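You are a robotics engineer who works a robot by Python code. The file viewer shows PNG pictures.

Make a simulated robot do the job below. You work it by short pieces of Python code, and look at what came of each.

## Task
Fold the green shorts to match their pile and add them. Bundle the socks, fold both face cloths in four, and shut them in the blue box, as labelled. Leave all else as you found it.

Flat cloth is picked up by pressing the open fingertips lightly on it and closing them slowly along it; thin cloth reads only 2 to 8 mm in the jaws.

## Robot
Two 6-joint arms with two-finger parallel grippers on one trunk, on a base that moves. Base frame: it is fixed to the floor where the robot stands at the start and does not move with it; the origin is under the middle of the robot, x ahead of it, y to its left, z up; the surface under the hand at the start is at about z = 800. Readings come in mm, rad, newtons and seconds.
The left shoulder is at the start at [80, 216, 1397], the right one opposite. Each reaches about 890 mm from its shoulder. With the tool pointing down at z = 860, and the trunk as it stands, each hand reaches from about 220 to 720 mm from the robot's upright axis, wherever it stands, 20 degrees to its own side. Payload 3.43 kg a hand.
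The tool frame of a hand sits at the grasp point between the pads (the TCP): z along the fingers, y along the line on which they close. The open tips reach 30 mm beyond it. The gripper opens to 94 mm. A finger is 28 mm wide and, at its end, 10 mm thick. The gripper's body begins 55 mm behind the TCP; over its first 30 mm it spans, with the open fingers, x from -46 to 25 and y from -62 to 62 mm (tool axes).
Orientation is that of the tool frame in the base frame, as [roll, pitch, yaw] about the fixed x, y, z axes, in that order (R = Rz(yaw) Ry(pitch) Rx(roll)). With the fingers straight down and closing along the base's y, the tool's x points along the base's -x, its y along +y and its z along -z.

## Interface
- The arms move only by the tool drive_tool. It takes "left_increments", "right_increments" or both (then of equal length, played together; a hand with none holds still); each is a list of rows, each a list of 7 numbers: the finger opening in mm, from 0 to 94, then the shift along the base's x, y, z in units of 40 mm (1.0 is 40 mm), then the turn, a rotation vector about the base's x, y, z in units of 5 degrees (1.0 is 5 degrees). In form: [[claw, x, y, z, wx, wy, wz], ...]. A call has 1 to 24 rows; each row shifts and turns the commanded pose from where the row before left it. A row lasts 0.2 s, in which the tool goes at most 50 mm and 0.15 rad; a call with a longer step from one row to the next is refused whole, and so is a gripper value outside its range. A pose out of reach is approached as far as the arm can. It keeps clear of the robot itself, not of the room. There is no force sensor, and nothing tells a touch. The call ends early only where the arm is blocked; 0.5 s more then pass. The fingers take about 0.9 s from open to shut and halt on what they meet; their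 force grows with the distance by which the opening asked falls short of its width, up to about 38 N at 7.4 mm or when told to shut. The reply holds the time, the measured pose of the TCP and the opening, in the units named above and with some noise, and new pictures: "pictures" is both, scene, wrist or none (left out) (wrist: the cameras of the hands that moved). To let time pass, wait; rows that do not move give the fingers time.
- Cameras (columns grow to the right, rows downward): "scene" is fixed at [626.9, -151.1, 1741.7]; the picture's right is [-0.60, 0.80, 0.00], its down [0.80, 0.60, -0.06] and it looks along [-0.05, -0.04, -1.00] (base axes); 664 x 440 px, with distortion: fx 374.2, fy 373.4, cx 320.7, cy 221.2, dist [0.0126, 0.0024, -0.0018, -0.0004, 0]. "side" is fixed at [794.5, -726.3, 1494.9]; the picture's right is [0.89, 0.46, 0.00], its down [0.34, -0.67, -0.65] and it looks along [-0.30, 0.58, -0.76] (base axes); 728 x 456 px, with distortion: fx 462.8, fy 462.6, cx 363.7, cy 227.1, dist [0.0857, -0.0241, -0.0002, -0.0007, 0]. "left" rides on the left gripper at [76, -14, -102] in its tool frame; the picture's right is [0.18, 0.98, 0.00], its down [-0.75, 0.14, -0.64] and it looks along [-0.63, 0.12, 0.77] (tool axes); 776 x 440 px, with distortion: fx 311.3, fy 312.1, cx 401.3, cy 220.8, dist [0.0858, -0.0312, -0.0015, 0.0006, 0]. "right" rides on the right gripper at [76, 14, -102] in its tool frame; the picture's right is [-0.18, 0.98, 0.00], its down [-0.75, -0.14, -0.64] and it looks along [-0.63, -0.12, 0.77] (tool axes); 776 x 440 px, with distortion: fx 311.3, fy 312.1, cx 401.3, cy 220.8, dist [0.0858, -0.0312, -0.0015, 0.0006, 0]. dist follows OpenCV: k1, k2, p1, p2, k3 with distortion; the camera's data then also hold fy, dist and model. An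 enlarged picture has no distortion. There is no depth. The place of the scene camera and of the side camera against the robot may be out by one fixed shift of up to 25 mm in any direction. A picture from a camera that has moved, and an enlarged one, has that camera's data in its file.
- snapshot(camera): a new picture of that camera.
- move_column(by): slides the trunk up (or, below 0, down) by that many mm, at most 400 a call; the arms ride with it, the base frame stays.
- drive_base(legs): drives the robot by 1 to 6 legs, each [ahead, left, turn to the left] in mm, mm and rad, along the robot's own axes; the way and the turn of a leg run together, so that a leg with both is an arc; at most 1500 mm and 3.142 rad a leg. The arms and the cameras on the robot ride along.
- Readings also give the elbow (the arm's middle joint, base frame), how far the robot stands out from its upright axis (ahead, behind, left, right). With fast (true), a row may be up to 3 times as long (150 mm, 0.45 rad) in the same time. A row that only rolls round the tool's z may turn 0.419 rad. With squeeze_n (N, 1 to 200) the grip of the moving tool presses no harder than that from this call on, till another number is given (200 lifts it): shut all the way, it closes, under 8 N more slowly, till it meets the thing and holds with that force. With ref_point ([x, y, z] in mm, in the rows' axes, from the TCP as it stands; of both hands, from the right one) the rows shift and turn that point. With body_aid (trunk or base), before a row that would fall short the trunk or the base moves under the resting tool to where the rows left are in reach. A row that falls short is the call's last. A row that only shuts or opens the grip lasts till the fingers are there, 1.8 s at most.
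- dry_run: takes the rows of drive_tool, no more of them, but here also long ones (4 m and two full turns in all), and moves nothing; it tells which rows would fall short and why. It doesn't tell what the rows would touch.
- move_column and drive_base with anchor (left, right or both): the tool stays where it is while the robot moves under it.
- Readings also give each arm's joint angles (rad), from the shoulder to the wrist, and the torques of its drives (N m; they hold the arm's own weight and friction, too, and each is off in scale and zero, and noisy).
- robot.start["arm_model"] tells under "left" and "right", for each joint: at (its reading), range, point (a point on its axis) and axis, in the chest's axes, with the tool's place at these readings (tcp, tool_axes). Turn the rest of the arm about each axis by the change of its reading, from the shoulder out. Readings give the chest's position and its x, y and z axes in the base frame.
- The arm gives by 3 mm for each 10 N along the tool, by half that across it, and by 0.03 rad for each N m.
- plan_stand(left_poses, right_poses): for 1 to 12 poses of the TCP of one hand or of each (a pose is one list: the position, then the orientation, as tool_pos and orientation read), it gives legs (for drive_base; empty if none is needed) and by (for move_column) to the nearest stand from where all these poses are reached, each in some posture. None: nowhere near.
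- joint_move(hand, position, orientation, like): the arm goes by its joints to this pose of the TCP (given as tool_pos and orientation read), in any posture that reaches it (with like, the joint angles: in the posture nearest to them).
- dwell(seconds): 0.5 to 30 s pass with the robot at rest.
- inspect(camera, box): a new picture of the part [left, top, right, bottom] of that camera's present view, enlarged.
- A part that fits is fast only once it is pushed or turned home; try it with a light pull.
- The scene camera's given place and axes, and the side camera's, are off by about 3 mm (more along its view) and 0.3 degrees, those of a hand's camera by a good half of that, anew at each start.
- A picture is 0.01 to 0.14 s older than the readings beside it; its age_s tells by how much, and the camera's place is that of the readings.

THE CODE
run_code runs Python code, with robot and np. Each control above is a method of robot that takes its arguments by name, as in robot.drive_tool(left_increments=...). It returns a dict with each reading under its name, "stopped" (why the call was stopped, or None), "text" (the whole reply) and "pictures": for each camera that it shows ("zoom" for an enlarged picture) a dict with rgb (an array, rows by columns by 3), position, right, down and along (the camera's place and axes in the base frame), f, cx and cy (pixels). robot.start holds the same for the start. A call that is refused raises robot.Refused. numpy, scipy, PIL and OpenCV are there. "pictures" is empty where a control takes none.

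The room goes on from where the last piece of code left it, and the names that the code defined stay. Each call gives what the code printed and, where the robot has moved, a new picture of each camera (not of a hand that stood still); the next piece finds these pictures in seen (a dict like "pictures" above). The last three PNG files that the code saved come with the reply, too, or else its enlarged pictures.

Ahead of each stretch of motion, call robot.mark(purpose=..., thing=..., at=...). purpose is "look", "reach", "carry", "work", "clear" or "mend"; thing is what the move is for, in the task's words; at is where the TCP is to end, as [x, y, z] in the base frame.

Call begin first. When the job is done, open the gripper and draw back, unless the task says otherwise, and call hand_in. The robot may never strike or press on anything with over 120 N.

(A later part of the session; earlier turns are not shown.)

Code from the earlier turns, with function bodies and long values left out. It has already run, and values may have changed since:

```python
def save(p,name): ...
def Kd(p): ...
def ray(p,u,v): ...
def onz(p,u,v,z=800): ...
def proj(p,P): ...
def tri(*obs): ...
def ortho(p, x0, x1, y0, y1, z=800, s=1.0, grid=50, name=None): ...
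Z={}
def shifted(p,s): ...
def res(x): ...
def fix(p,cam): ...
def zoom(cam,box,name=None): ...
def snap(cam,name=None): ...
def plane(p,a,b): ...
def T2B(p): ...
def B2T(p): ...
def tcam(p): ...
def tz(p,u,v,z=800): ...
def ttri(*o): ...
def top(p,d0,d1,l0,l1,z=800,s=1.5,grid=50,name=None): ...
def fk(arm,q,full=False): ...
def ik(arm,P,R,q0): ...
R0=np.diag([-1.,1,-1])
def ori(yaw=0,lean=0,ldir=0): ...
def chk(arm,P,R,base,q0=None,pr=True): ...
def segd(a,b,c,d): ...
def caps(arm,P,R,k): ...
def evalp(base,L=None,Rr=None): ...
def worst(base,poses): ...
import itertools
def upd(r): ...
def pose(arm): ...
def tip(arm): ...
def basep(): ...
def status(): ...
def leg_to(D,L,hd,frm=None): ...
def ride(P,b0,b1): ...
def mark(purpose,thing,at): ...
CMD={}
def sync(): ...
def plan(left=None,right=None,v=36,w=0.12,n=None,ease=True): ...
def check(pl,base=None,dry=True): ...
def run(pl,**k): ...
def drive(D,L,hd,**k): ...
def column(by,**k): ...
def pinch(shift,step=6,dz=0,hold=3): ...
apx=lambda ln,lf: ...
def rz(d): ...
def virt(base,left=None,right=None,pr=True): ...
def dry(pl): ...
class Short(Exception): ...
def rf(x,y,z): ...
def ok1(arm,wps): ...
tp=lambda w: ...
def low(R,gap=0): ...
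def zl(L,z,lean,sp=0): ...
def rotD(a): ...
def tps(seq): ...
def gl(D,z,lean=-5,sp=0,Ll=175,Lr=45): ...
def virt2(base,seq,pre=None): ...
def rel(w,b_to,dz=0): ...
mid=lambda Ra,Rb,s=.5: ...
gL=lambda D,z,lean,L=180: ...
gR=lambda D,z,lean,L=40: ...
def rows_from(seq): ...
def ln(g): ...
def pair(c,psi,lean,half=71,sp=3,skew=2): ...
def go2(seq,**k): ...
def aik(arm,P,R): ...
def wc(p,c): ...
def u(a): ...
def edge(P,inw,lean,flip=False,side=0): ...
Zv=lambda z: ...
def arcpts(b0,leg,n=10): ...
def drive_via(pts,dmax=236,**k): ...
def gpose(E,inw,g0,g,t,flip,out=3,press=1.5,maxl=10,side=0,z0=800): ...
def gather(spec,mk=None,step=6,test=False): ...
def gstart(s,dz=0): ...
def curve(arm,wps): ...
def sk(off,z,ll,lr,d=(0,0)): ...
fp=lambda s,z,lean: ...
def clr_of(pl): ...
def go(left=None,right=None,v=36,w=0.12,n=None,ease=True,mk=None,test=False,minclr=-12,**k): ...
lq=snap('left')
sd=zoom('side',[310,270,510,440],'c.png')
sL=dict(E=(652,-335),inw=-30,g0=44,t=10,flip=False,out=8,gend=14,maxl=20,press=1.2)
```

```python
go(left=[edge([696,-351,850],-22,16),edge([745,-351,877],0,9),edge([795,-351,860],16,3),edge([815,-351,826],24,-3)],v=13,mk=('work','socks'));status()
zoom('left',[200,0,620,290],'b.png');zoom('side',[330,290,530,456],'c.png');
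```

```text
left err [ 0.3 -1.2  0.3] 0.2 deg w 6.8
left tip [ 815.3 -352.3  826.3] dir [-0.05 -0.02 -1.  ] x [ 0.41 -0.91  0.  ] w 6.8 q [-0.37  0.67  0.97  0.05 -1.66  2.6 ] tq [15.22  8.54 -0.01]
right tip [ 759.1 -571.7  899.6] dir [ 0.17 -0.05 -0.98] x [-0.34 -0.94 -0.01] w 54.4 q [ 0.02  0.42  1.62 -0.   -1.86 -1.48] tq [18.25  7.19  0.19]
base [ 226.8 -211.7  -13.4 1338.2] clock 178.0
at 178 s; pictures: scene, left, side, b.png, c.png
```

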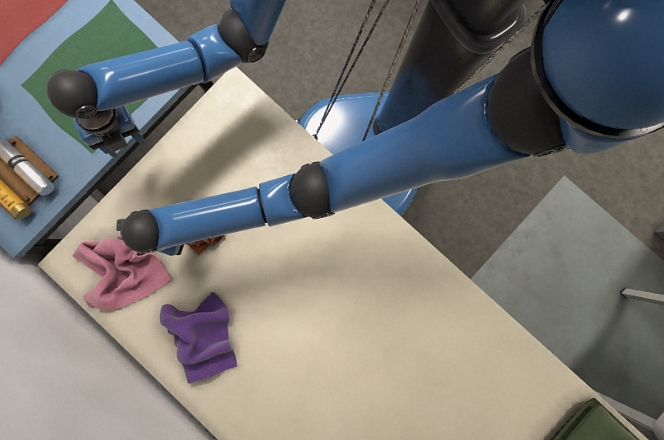

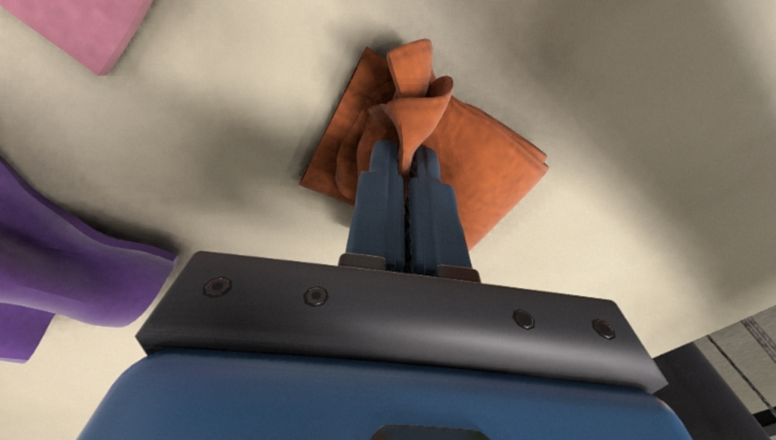

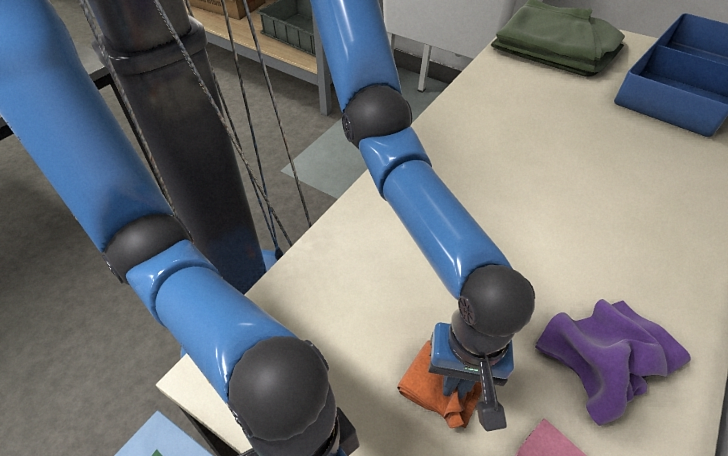

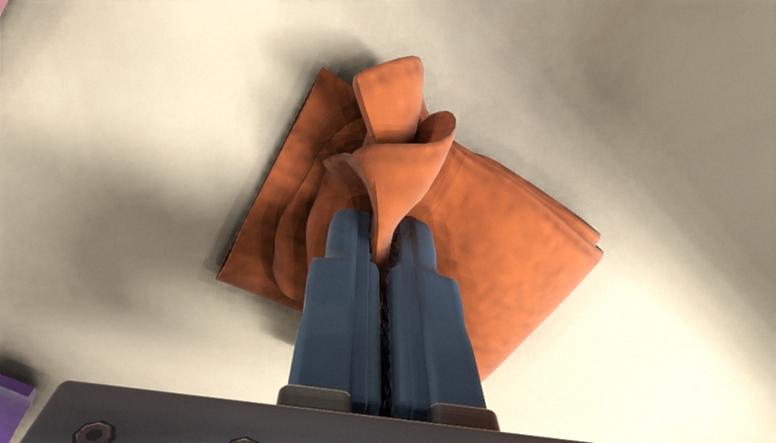

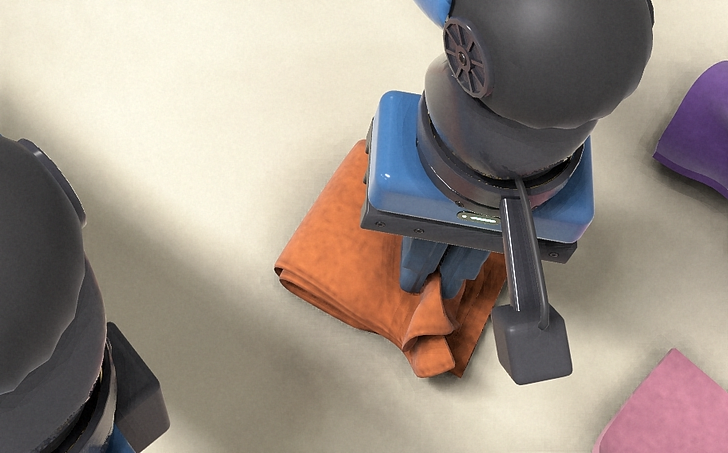

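```python
go(left=[edge([831,-345,828],22,0)+(30,),edge([830,-343,860],18,4)+(40,),edge([790,-270,915],-10,14)+(50,)],v=20,mk=('clear','socks'));status()
sd=zoom('side',[330,290,530,456],'c.png')
sc=zoom('scene',[50,180,290,400],'a.png');top(sc,700,1150,-600,0,z=810,s=1.8,name='b.png');
```

```text
left err [-0.1 -1.4 -0.7] 0.2 deg w 49.6
left tip [ 789.9 -271.5  914.3] dir [ 0.24 -0.05 -0.97] x [-0.17 -0.98  0.  ] w 49.6 q [-0.33  0.35  1.77 -0.09 -1.88  1.92] tq [12.61  8.03  0.17]
right tip [ 759.2 -571.9  899.5] dir [ 0.17 -0.05 -0.98] x [-0.34 -0.94 -0.01] w 54.4 q [ 0.02  0.42  1.62 -0.   -1.86 -1.48] tq [17.74  6.72  0.21]
base [ 226.9 -211.9  -13.5 1338.2] clock 180.9
at 181 s; pictures: scene, left, side, c.png, a.png, b.png
```

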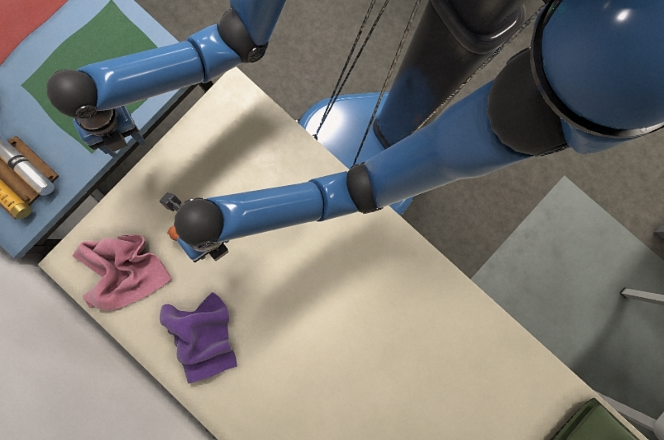

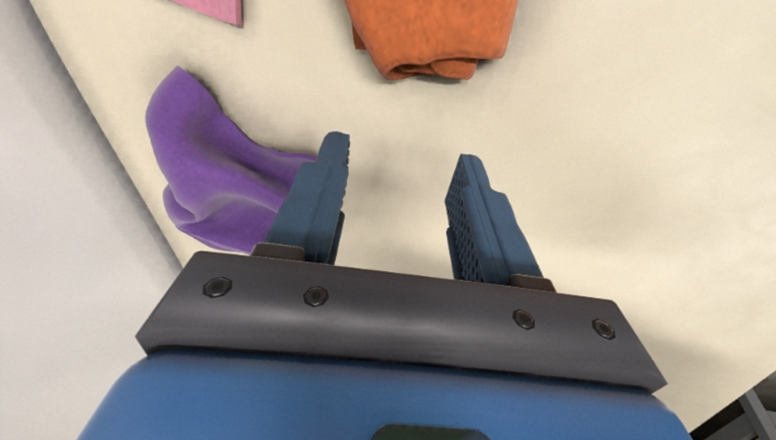

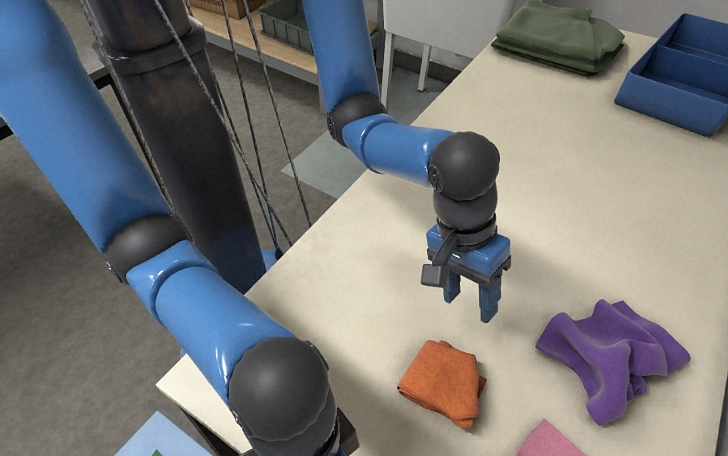

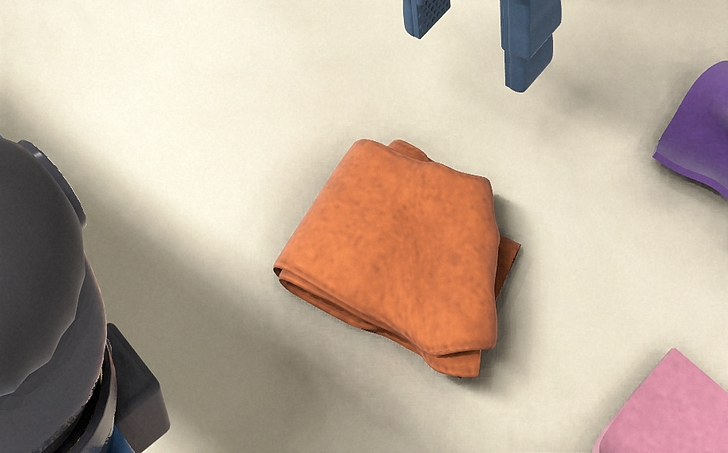

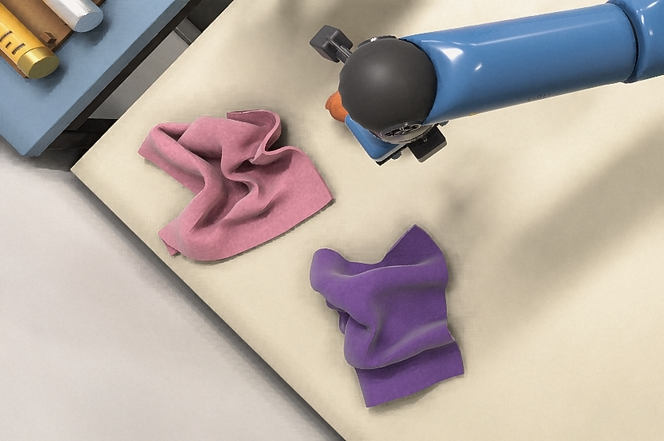

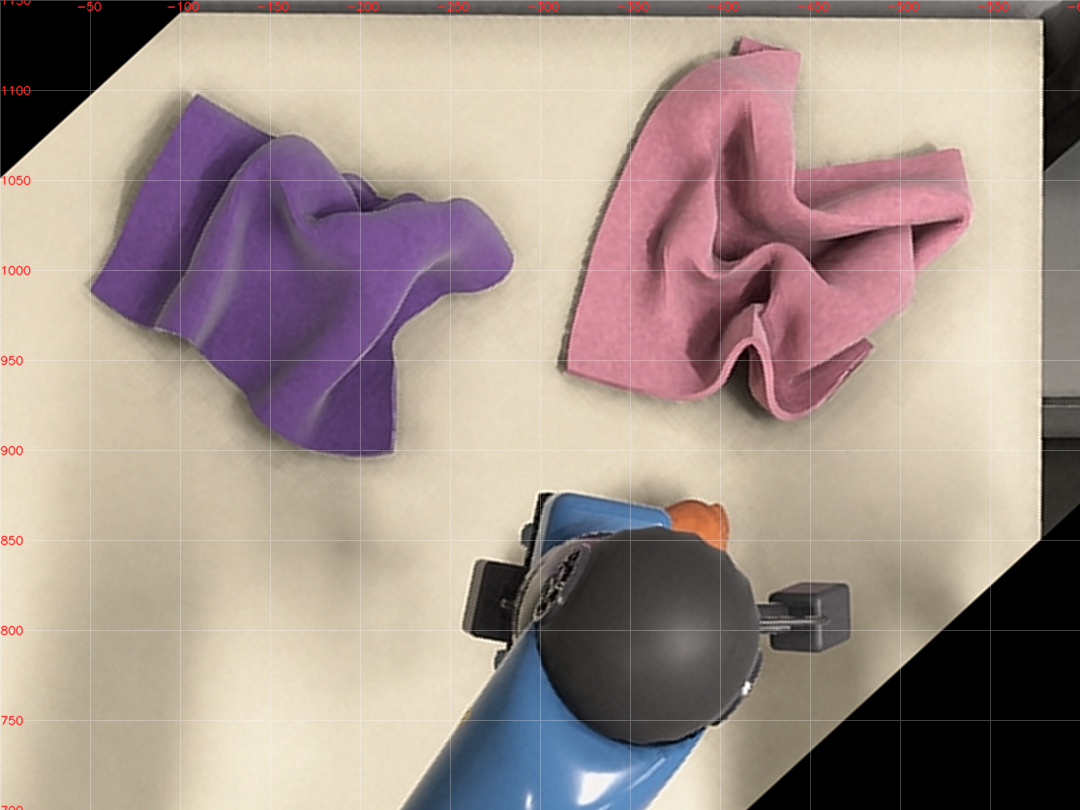

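```python
Z['pu1']=zoom('scene',[140,285,260,390],'a.png')
Z['pu2']=zoom('side',[525,290,705,435],'b.png')
Z['pu3']=zoom('left',[120,40,360,270],'c.png')
```

```text
at 181 s; pictures: a.png, b.png, c.png
```

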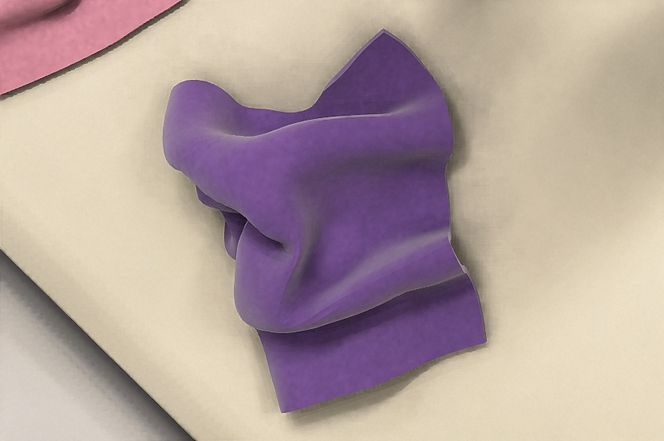

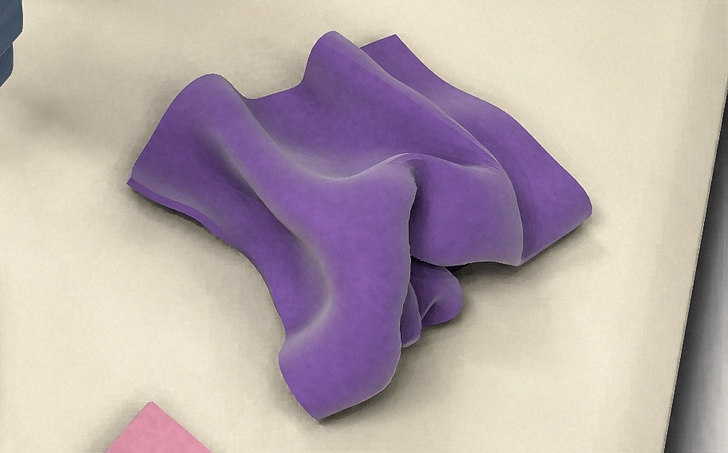

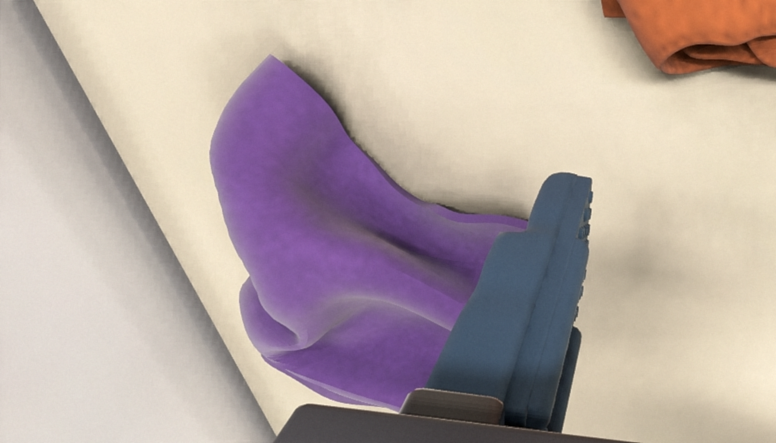

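```python
pts=[('P2',(385,31),(129,181)),('crest1',(452,130),(212,75)),('valley',(447,205),(265,96)),('v2',(450,238),(300,84)),('crest2',(466,270),(330,32)),('P1',(486,341),(396,35))]
X=[]
for n_,a,b_ in pts:
    x,e=ttri((Z['pu1'],*a),(Z['pu2'],*b_));X.append(x);print(n_,x,e)
print(np.linalg.norm(np.diff(X,axis=0),axis=1))
top(Z['pu1'],870,1120,-300,-20,z=804,s=3,grid=20,name='a.png');
Z['pk1']=zoom('scene',[60,222,185,322],'b.png')
Z['pk2']=zoom('right',[180,200,420,300],'c.png')
```

```text
P2 [ 899.9 -216.9  804.6] [0.0, 0.0]
crest1 [ 912.5 -146.6  820.9] [2.4, 2.4]
valley [ 948.3 -121.3  794.7] [3.5, 3.5]
v2 [ 960.8 -106.5  797.8] [2.7, 2.7]
crest2 [960.3 -86.8 823.4] [1.2, 1.2]
P1 [993.1 -49.1 798.6] [0.9, 0.9]
[73.25667205 51.07024574 19.61886847 32.30634613 55.7868264 ]
at 181 s; pictures: a.png, b.png, c.png
```

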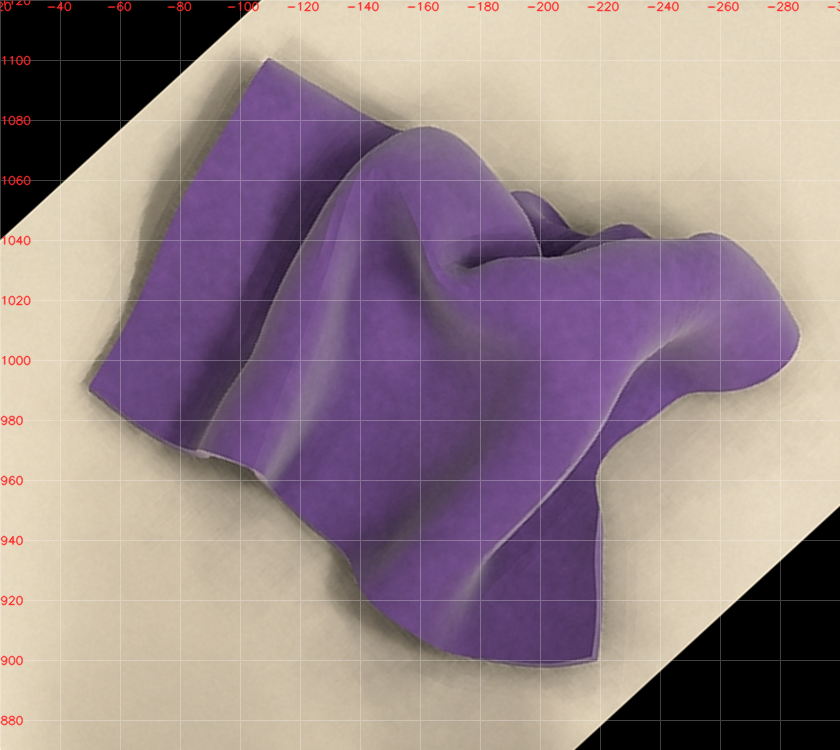

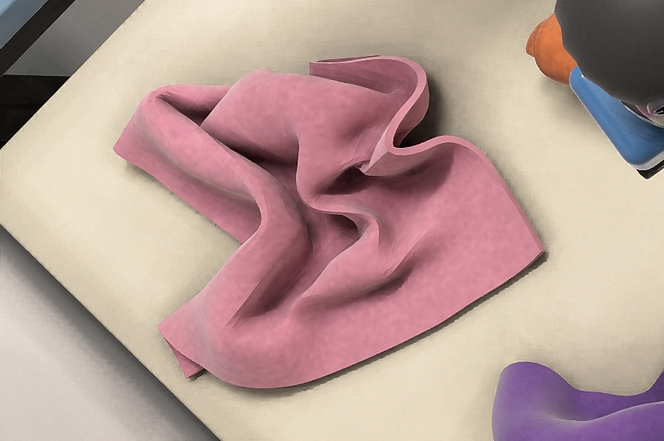

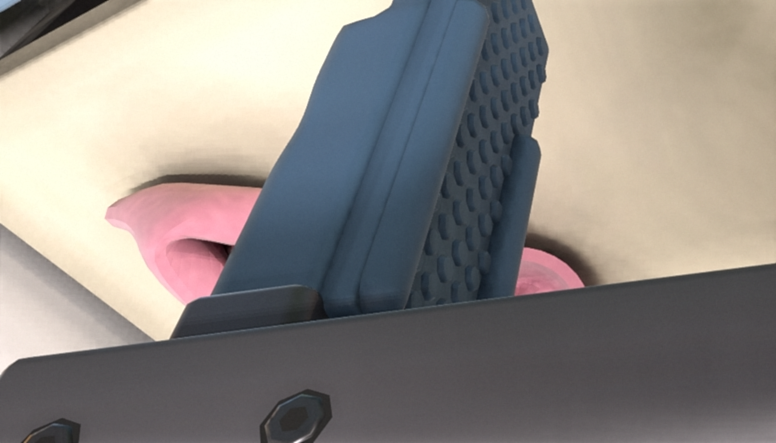

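```python
pL=dict(E=(993,-47),inw=-74,g0=44,t=3.5,flip=False,out=5,gend=7,maxl=12,press=1.3,side=7)
pR=dict(E=(899,-217),inw=45,g0=44,t=3.5,flip=True,out=5,gend=7,maxl=12,press=1.3)
print(gstart(pL)[1][:,[0,2]].T.round(2),gstart(pR)[1][:,[0,2]].T.round(2))
def gend_(s):
    s=dict(s);ge=s.pop('gend');return gpose(g=ge,**s)
for hd,cz,Lb in itertools.product((-9,-6,-3),(1200,1230),(-212,-170)):
    print(hd,cz,Lb,worst((227,Lb,hd,cz),tps([(gstart(pL),gstart(pR)),(gend_(pL),gend_(pR))]))[1])
```

```text
[[-0.95 -0.27 -0.12]
 [ 0.13 -0.03 -0.99]] [[-0.71  0.71 -0.  ]
 [ 0.05  0.05 -1.  ]]
-9 1200 -212 {'lreach': 34, 'lq6': 74, 'laz': 198, 'lelb': 121, 'rreach': -2, 'rq6': 116, 'raz': 82, 'relb': 174, 'clr': -6}
-9 1200 -170 {'lreach': 30, 'lq6': 78, 'laz': 185, 'lelb': 126, 'rreach': 10, 'rq6': 87, 'raz': 94, 'relb': 147, 'clr': -6}
-9 1230 -212 {'lreach': 26, 'lq6': 91, 'laz': 198, 'lelb': 149, 'rreach': -10, 'rq6': 132, 'raz': 82, 'relb': 223, 'clr': -6}
-9 1230 -170 {'lreach': 22, 'lq6': 96, 'laz': 185, 'lelb': 154, 'rreach': 2, 'rq6': 116, 'raz': 94, 'relb': 180, 'clr': -6}
-6 1200 -212 {'lreach': 23, 'lq6': 85, 'laz': 186, 'lelb': 137, 'rreach': 9, 'rq6': 89, 'raz': 92, 'relb': 148, 'clr': -6}
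-6 1200 -170 {'lreach': 19, 'lq6': 90, 'laz': 173, 'lelb': 143, 'rreach': 21, 'rq6': 71, 'raz': 104, 'relb': 128, 'clr': -6}
-6 1230 -212 {'lreach': 15, 'lq6': 104, 'laz': 186, 'lelb': 167, 'rreach': 1, 'rq6': 119, 'raz': 92, 'relb': 181, 'clr': -6}
-6 1230 -170 {'lreach': 11, 'lq6': 111, 'laz': 173, 'lelb': 175, 'rreach': 13, 'rq6': 91, 'raz': 104, 'relb': 156, 'clr': -6}
-3 1200 -212 {'lreach': 12, 'lq6': 99, 'laz': 174, 'lelb': 157, 'rreach': 21, 'rq6': 72, 'raz': 102, 'relb': 128, 'clr': -6}
-3 1200 -170 {'lreach': 8, 'lq6': 107, 'laz': 162, 'lelb': 167, 'rreach': 33, 'rq6': 59, 'raz': 115, 'relb': 112, 'clr': -6}
-3 1230 -212 {'lreach': 4, 'lq6': 123, 'laz': 174, 'lelb': 193, 'rreach': 12, 'rq6': 93, 'raz': 102, 'relb': 157, 'clr': -6}
-3 1230 -170 {'lreach': 0, 'lq6': 138, 'laz': 162, 'lelb': 207, 'rreach': 25, 'rq6': 77, 'raz': 115, 'relb': 139, 'clr': -6}
at 181 s; pictures: none, as the robot has not moved
```

```python
pR['flip']=False
B6=(227,-185,-5)
def hover(s,dz,lean,ldir,back=0):
    P,R,g=gstart(s,dz);return (P-back*u(ldir),ori(0,lean,ldir)@R0.T@R,g)
hl=hover(pL,70,8,-5,12);hr=hover(pR,70,10,20,12)
tl=rel(hl,B6,113);tr=rel(hr,B6,113)
go(left=[([870,-215,960],mid(CMD['left'][1],tl[1]),44),tl],right=[([850,-450,955],mid(CMD['right'][1],tr[1]),44),tr],v=38,w=.135,mk=('reach','purple face cloth'))
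mark('reach','purple face cloth',hl[0]+Zv(143))
drive(*B6);column(-113);status()
lq=snap('left');rq=snap('right')
top(lq,930,1060,-130,0,z=803,s=4,grid=10,name='a.png');top(rq,850,980,-270,-140,z=803,s=4,grid=10,name='b.png');
```

```text
left err [ 0.  -1.4 -0.6] 0.2 deg w 43.6
right err [-0.9 -2.  -0.3] 0.4 deg w 44.0
left tip [985.3 -61.5 872.4] dir [ 0.27 -0.04 -0.96] x [-0.93 -0.28 -0.25] w 43.6 q [-0.04  0.84  1.13  0.   -1.69  0.4 ] tq [18.06  8.38  0.32]
right tip [ 898.6 -209.5  871.1] dir [ 0.2   0.11 -0.97] x [ 0.7  -0.71  0.07] w 44.0 q [-0.38  0.8   1.21  0.04 -1.78 -2.05] tq [23.02  7.58  0.45]
base [ 226.3 -185.    -4.8 1224.8] clock 187.4
at 187 s; pictures: scene, right, left, side, a.png, b.png
```

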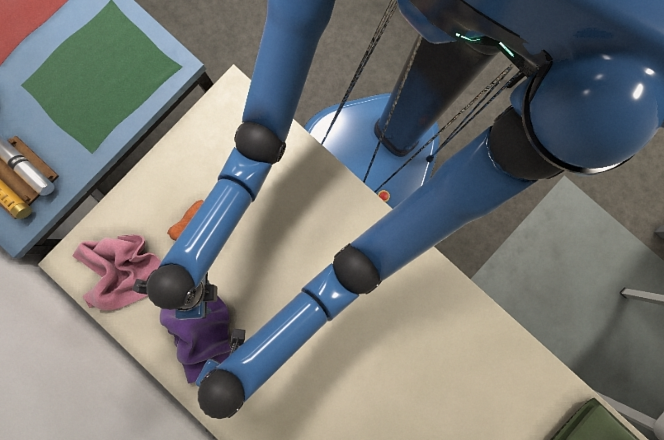

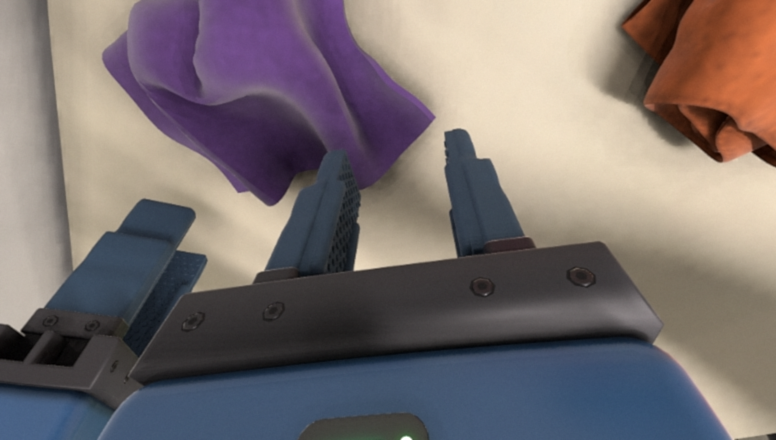

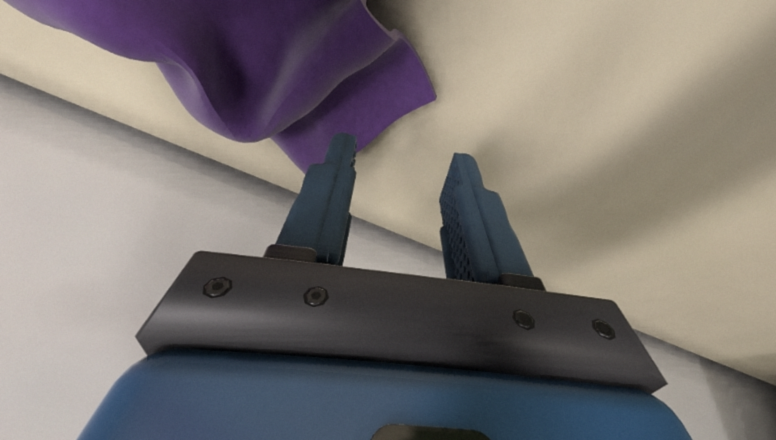

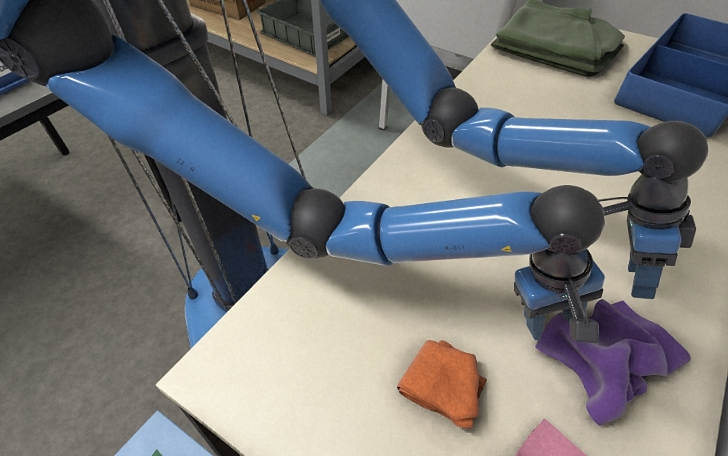

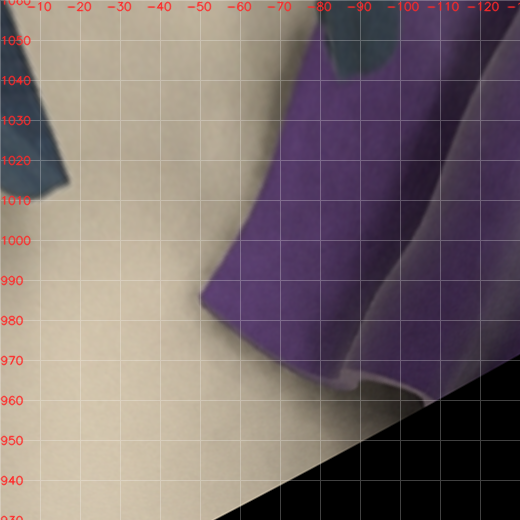

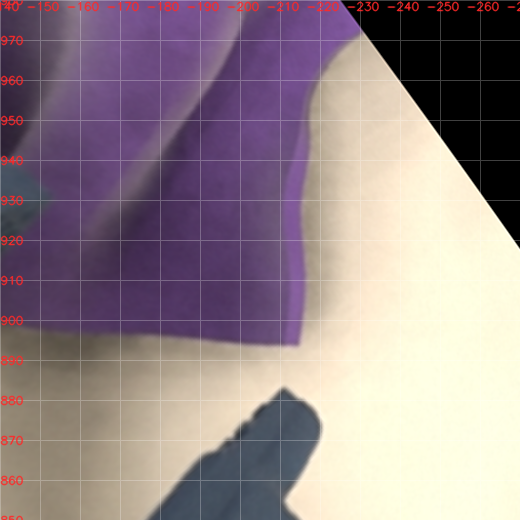

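```python
pL.update(E=(988,-49),inw=-68,g0=44,out=9);pR.update(E=(893.5,-214),g0=44,out=6)
go(left=[gstart(pL,25),gstart(pL)],right=[gstart(pR,25),gstart(pR)],v=18,mk=('reach','purple face cloth'))
gather({'left':pL,'right':pR},mk=('work','purple face cloth'));status()
zoom('left',[250,20,560,260],'a.png');zoom('right',[240,20,550,260],'b.png');
```

```text
left err [-1.  -0.5  1.3] 0.2 deg w 43.6
right err [ 0.2 -0.   3.5] 0.7 deg w 44.0
left err [-1.   0.2  2.1] 0.0 deg w 3.6
right err [ 0.1 -0.2  3.9] 0.3 deg w 3.2
left tip [998.8 -78.  804.3] dir [ 0.19 -0.15 -0.97] x [-0.92 -0.37 -0.12] w 3.6 q [-0.02  0.94  0.71  0.13 -1.45  0.47] tq [17.72  7.48 -0.04]
right tip [ 918.  -189.8  804.4] dir [ 0.15  0.15 -0.98] x [ 0.71 -0.7   0.  ] w 3.2 q [-0.38  0.89  0.83  0.1  -1.53 -2.06] tq [19.98  5.7   0.2 ]
base [ 225.  -185.2   -4.8 1224.8] clock 191.1
at 191 s; pictures: scene, right, left, side, a.png, b.png
```

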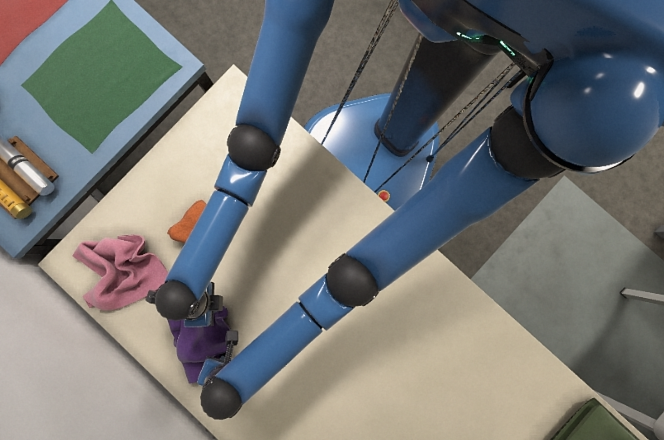

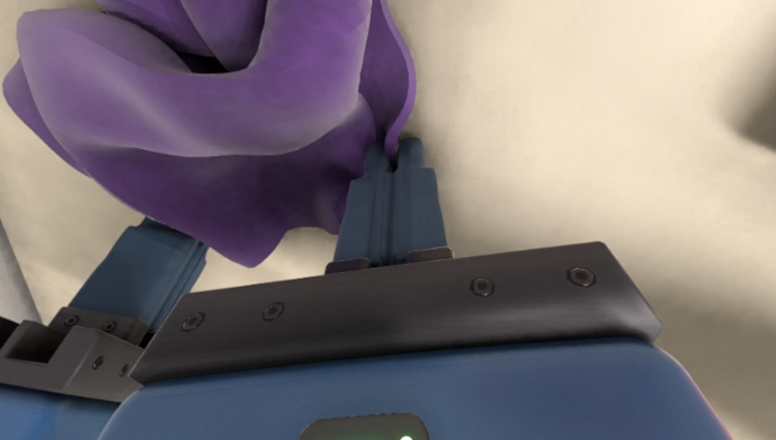

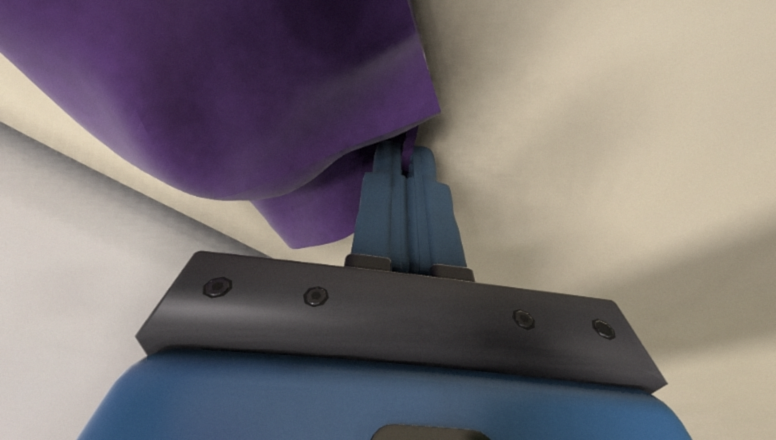

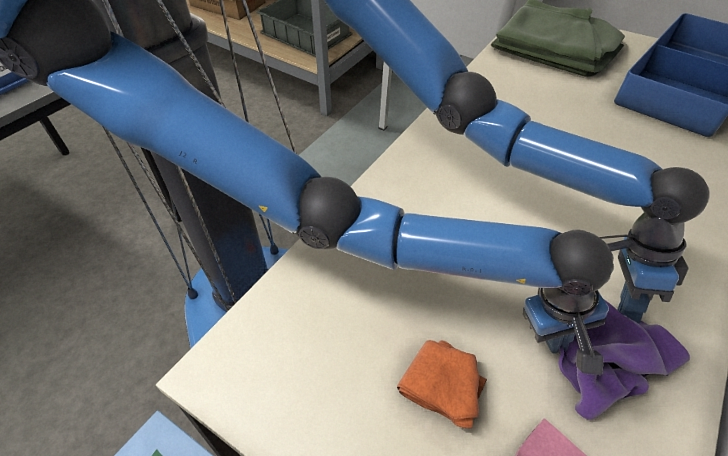

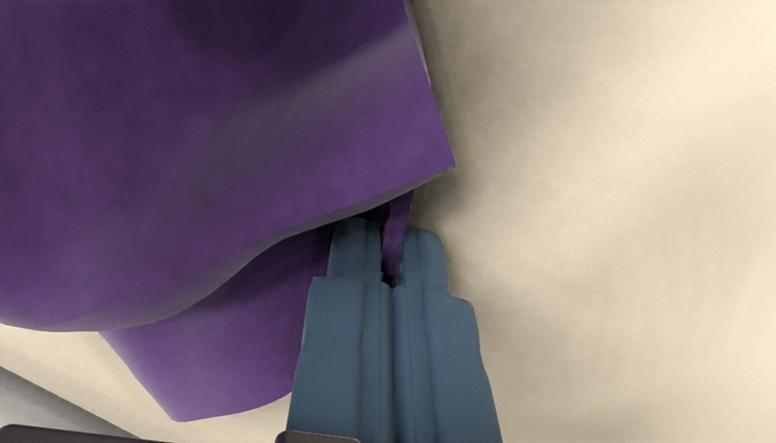

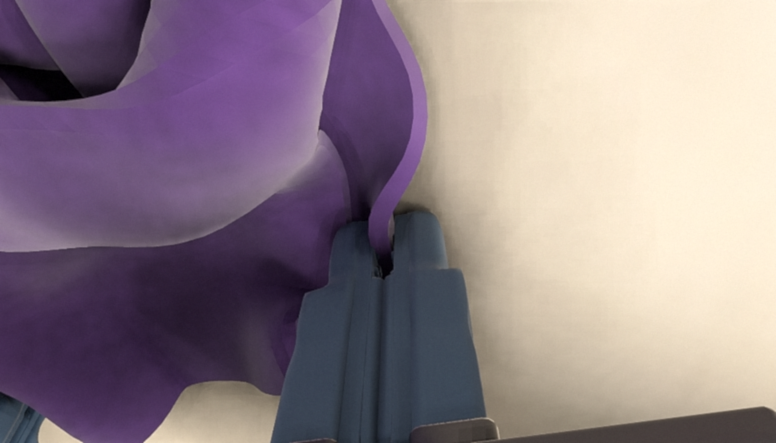

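```python
def cp(D,L,z,half,lean,inl=0,psi=0):
    """two corners: hands half apart each side, closing diagonally; lean forward, inl: extra lean toward each other"""
    out=[];Zr=rz(psi)
    for sg in(1,-1):
        R=ori(0,lean,0)@R0.T@ori(0,inl,-90*sg)@R0.T@ori(-45*sg+90)
        out.append((np.array([D,L,z],float)+Zr@np.array([0,sg*half,0]),Zr@R))
    return tuple(out)
mark('carry','purple face cloth',CMD['left'][0]+Zv(195))
column(195)
go2([cp(850,-120,1060,82,24,6,-12),cp(700,-110,1085,90,38,10)],v=30,mk=('carry','purple face cloth'));status()
zoom('side',[330,20,640,330],'a.png');
```

```text
left err [-1.2  0.1  1.7] 0.2 deg w 3.6
right err [-1.  -0.3  1.4] 0.5 deg w 2.8
left tip [ 698.9  -19.9 1086.8] dir [ 0.61 -0.17 -0.77] x [-0.63 -0.7  -0.34] w 3.6 q [ 0.08 -0.12  2.54  0.17 -1.74  0.82] tq [4.57 7.46 0.74]
right tip [ 699.  -200.4 1086.4] dir [ 0.61  0.17 -0.78] x [ 0.63 -0.7   0.34] w 2.8 q [-0.64  0.1   2.29 -0.18 -1.72 -1.94] tq [12.42  6.88  0.82]
base [ 226.2 -185.1   -4.8 1419.2] clock 198.0
at 198 s; pictures: scene, right, left, side, a.png
```

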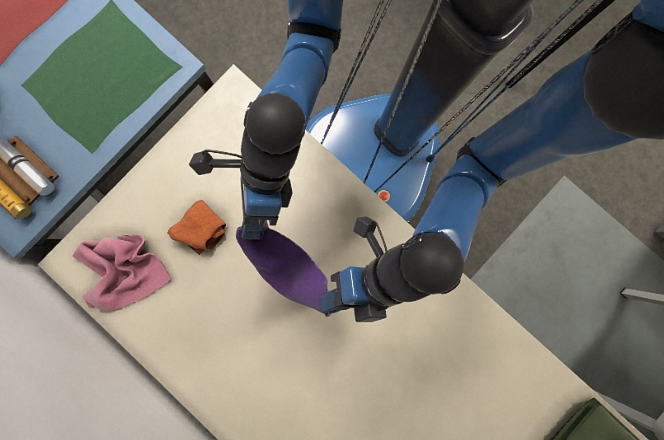

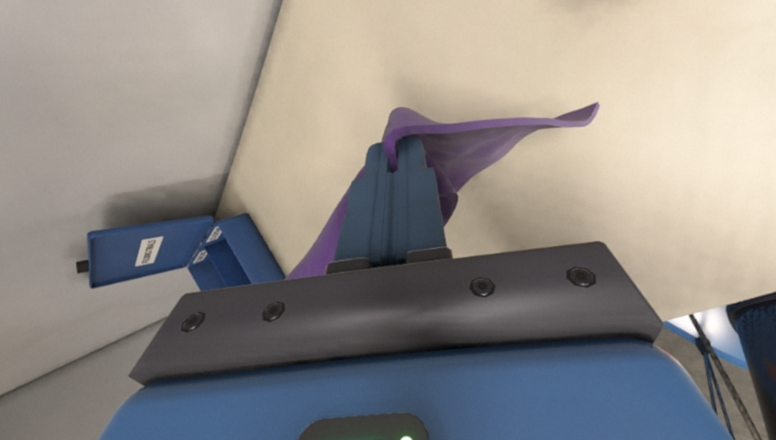

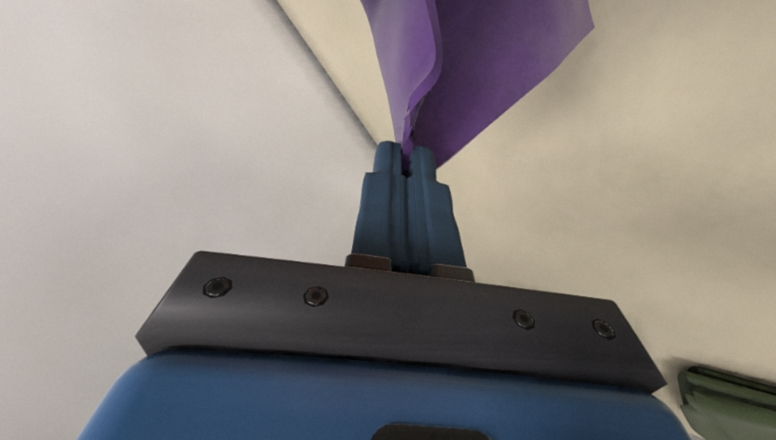

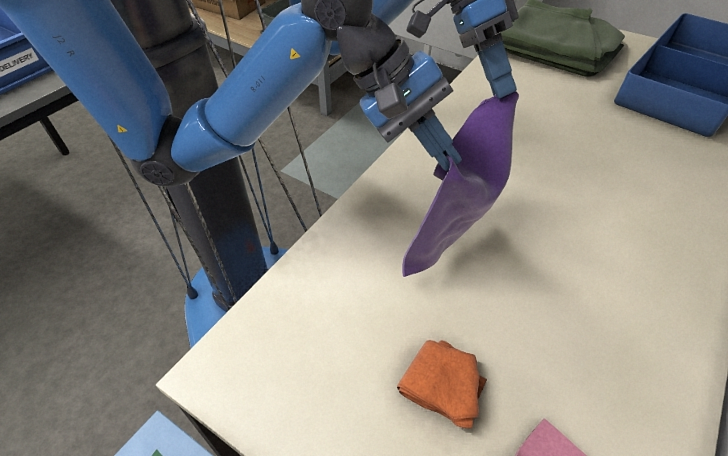

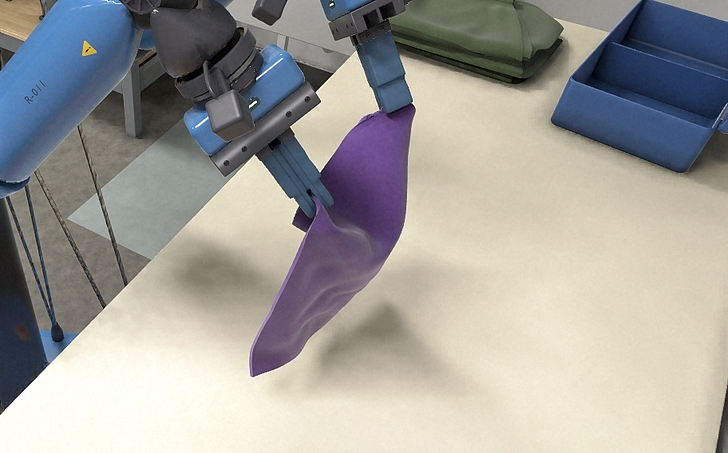

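```python
Z['lid1']=zoom('right',[60,190,300,310],'a.png')
Z['q1']=zoom('scene',[210,200,370,330],'b.png')
Z['q2']=zoom('side',[380,70,560,290],'c.png')
rq=snap('right');lq=snap('left')
print('bottom right corner',ttri((rq,597,103),(snap('side'),404,276)))
```

```text
bottom right corner (array([ 674.6, -248.9,  861. ]), [0.8, 0.8])
at 200 s; pictures: a.png, b.png, c.png
```

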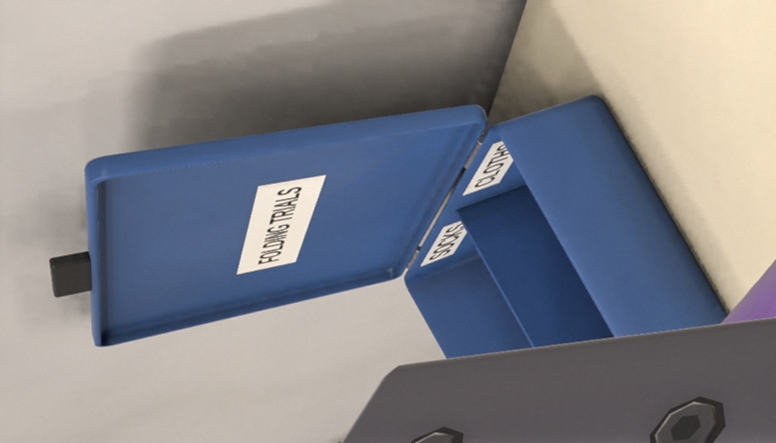

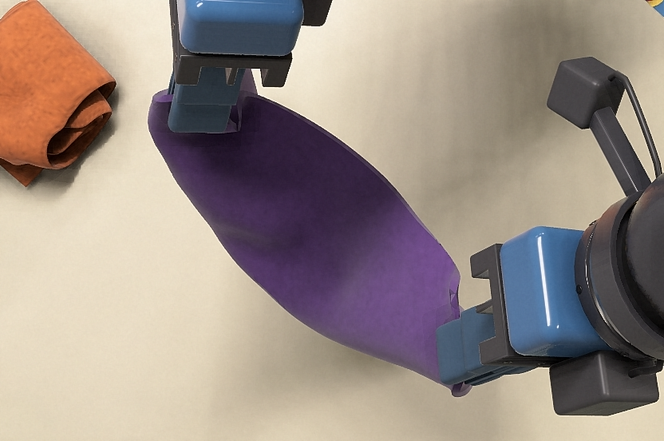

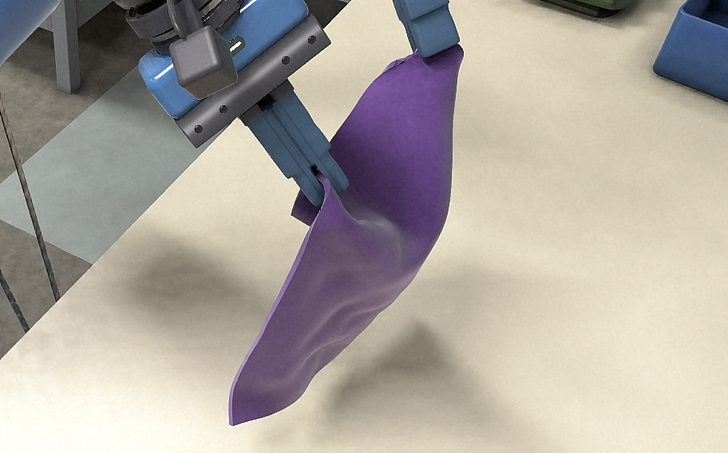

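```python
go2([cp(690,-110,1045,101,30,10)],v=16,mk=('work','purple face cloth'));status()
Z['q1']=zoom('scene',[210,200,370,330],'b.png')
Z['q2']=zoom('side',[380,90,560,310],'c.png')
```

```text
left err [-1.1  0.4  2.3] 0.3 deg w 3.6
right err [-0.8  0.3  1. ] 0.4 deg w 2.8
left tip [ 689.    -8.6 1047.4] dir [ 0.5  -0.17 -0.85] x [-0.67 -0.7  -0.25] w 3.6 q [ 0.12 -0.12  2.45  0.2  -1.81  0.8 ] tq [4.39 7.92 0.52]
right tip [ 689.3 -210.7 1046.1] dir [ 0.5   0.17 -0.85] x [ 0.67 -0.7   0.25] w 2.8 q [-0.58  0.07  2.23 -0.09 -1.76 -1.94] tq [11.78  7.09  0.65]
base [ 226.4 -185.    -4.8 1419.2] clock 202.4
at 203 s; pictures: scene, right, left, side, b.png, c.png
```

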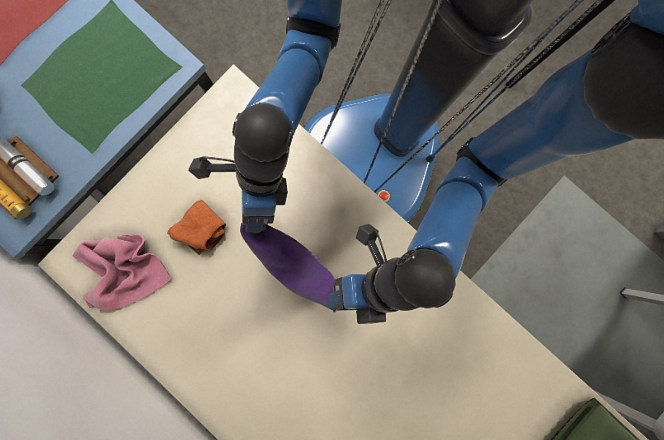

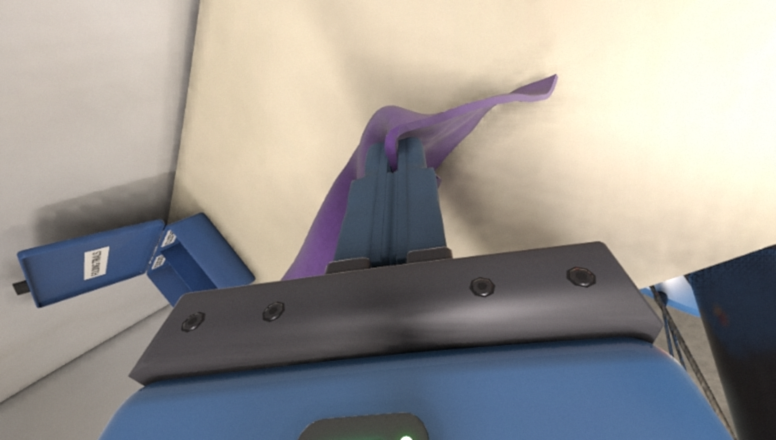

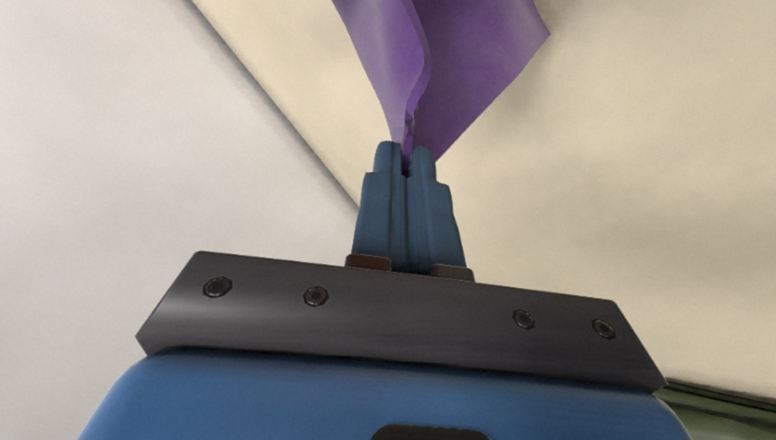

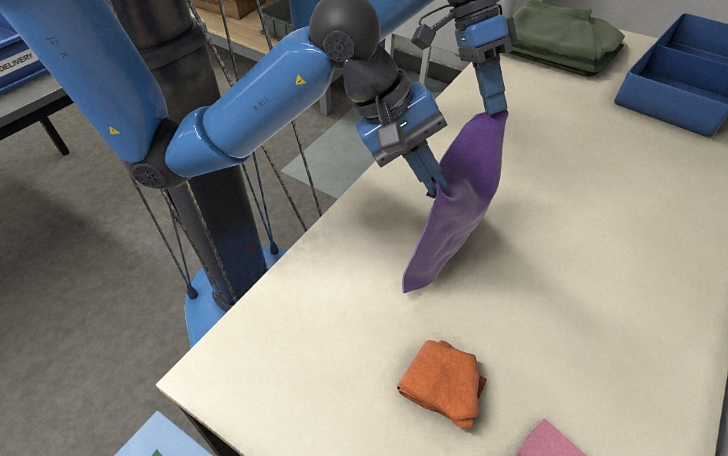

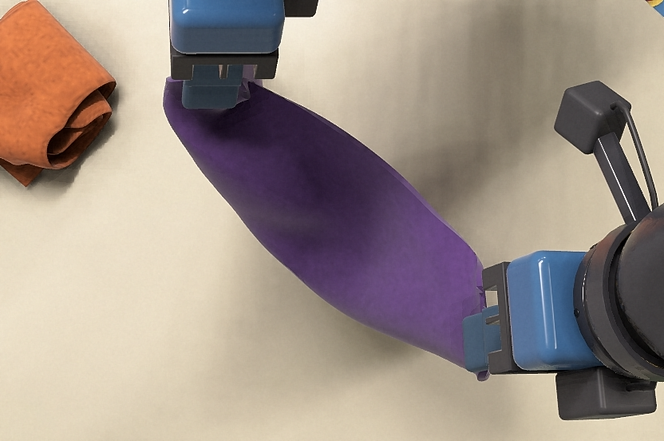

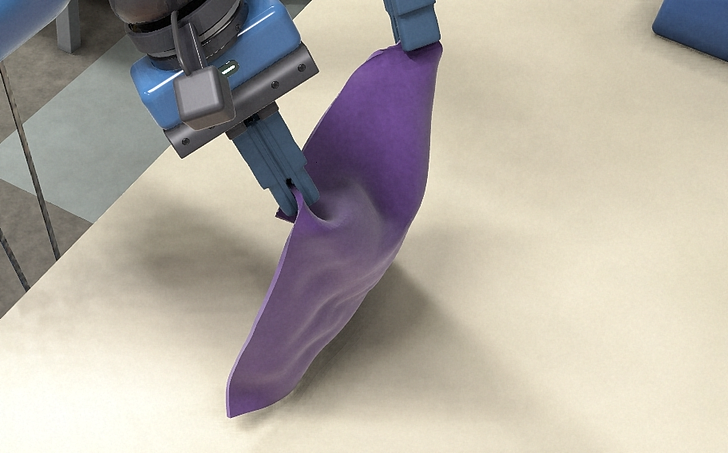

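```python
lq=snap('left');rq=snap('right');sq=snap('side')
print(ttri((rq,556,75),(sq,404,293)),ttri((lq,550,35),(Z['q2'],276,214)))
go2([cp(740,-110,1005,103,24,10),cp(800,-110,955,105,18,10),cp(845,-110,920,106,14,10)],v=16,mk=('work','purple face cloth'));status()
Z['q1']=zoom('scene',[170,200,370,370],'b.png');top(Z['q1'],600,900,-300,80,z=803,s=2.4,grid=20,name='a.png')
Z['q2']=zoom('side',[380,150,640,370],'c.png')
```

```text
(array([ 678.4, -249.5,  813.5]), [0.7, 0.7]) (array([638.5, -22.8, 862.4]), [40.2, 40.2])
left err [-0.4  0.3  1.3] 0.2 deg w 3.6
right err [0.6 0.6 0.9] 0.5 deg w 2.8
left tip [844.6  -3.6 921.3] dir [ 0.24 -0.17 -0.96] x [-0.71 -0.7  -0.05] w 3.6 q [ 0.11  0.32  1.55  0.18 -1.63  0.77] tq [11.63  9.17  0.25]
right tip [ 845.8 -215.4  921. ] dir [ 0.25  0.17 -0.95] x [ 0.71 -0.7   0.06] w 2.8 q [-0.38  0.49  1.28  0.09 -1.48 -2.08] tq [19.87  7.82  0.32]
base [ 226.8 -185.1   -4.8 1419.2] clock 206.8
at 207 s; pictures: scene, right, left, side, b.png, a.png, c.png
```

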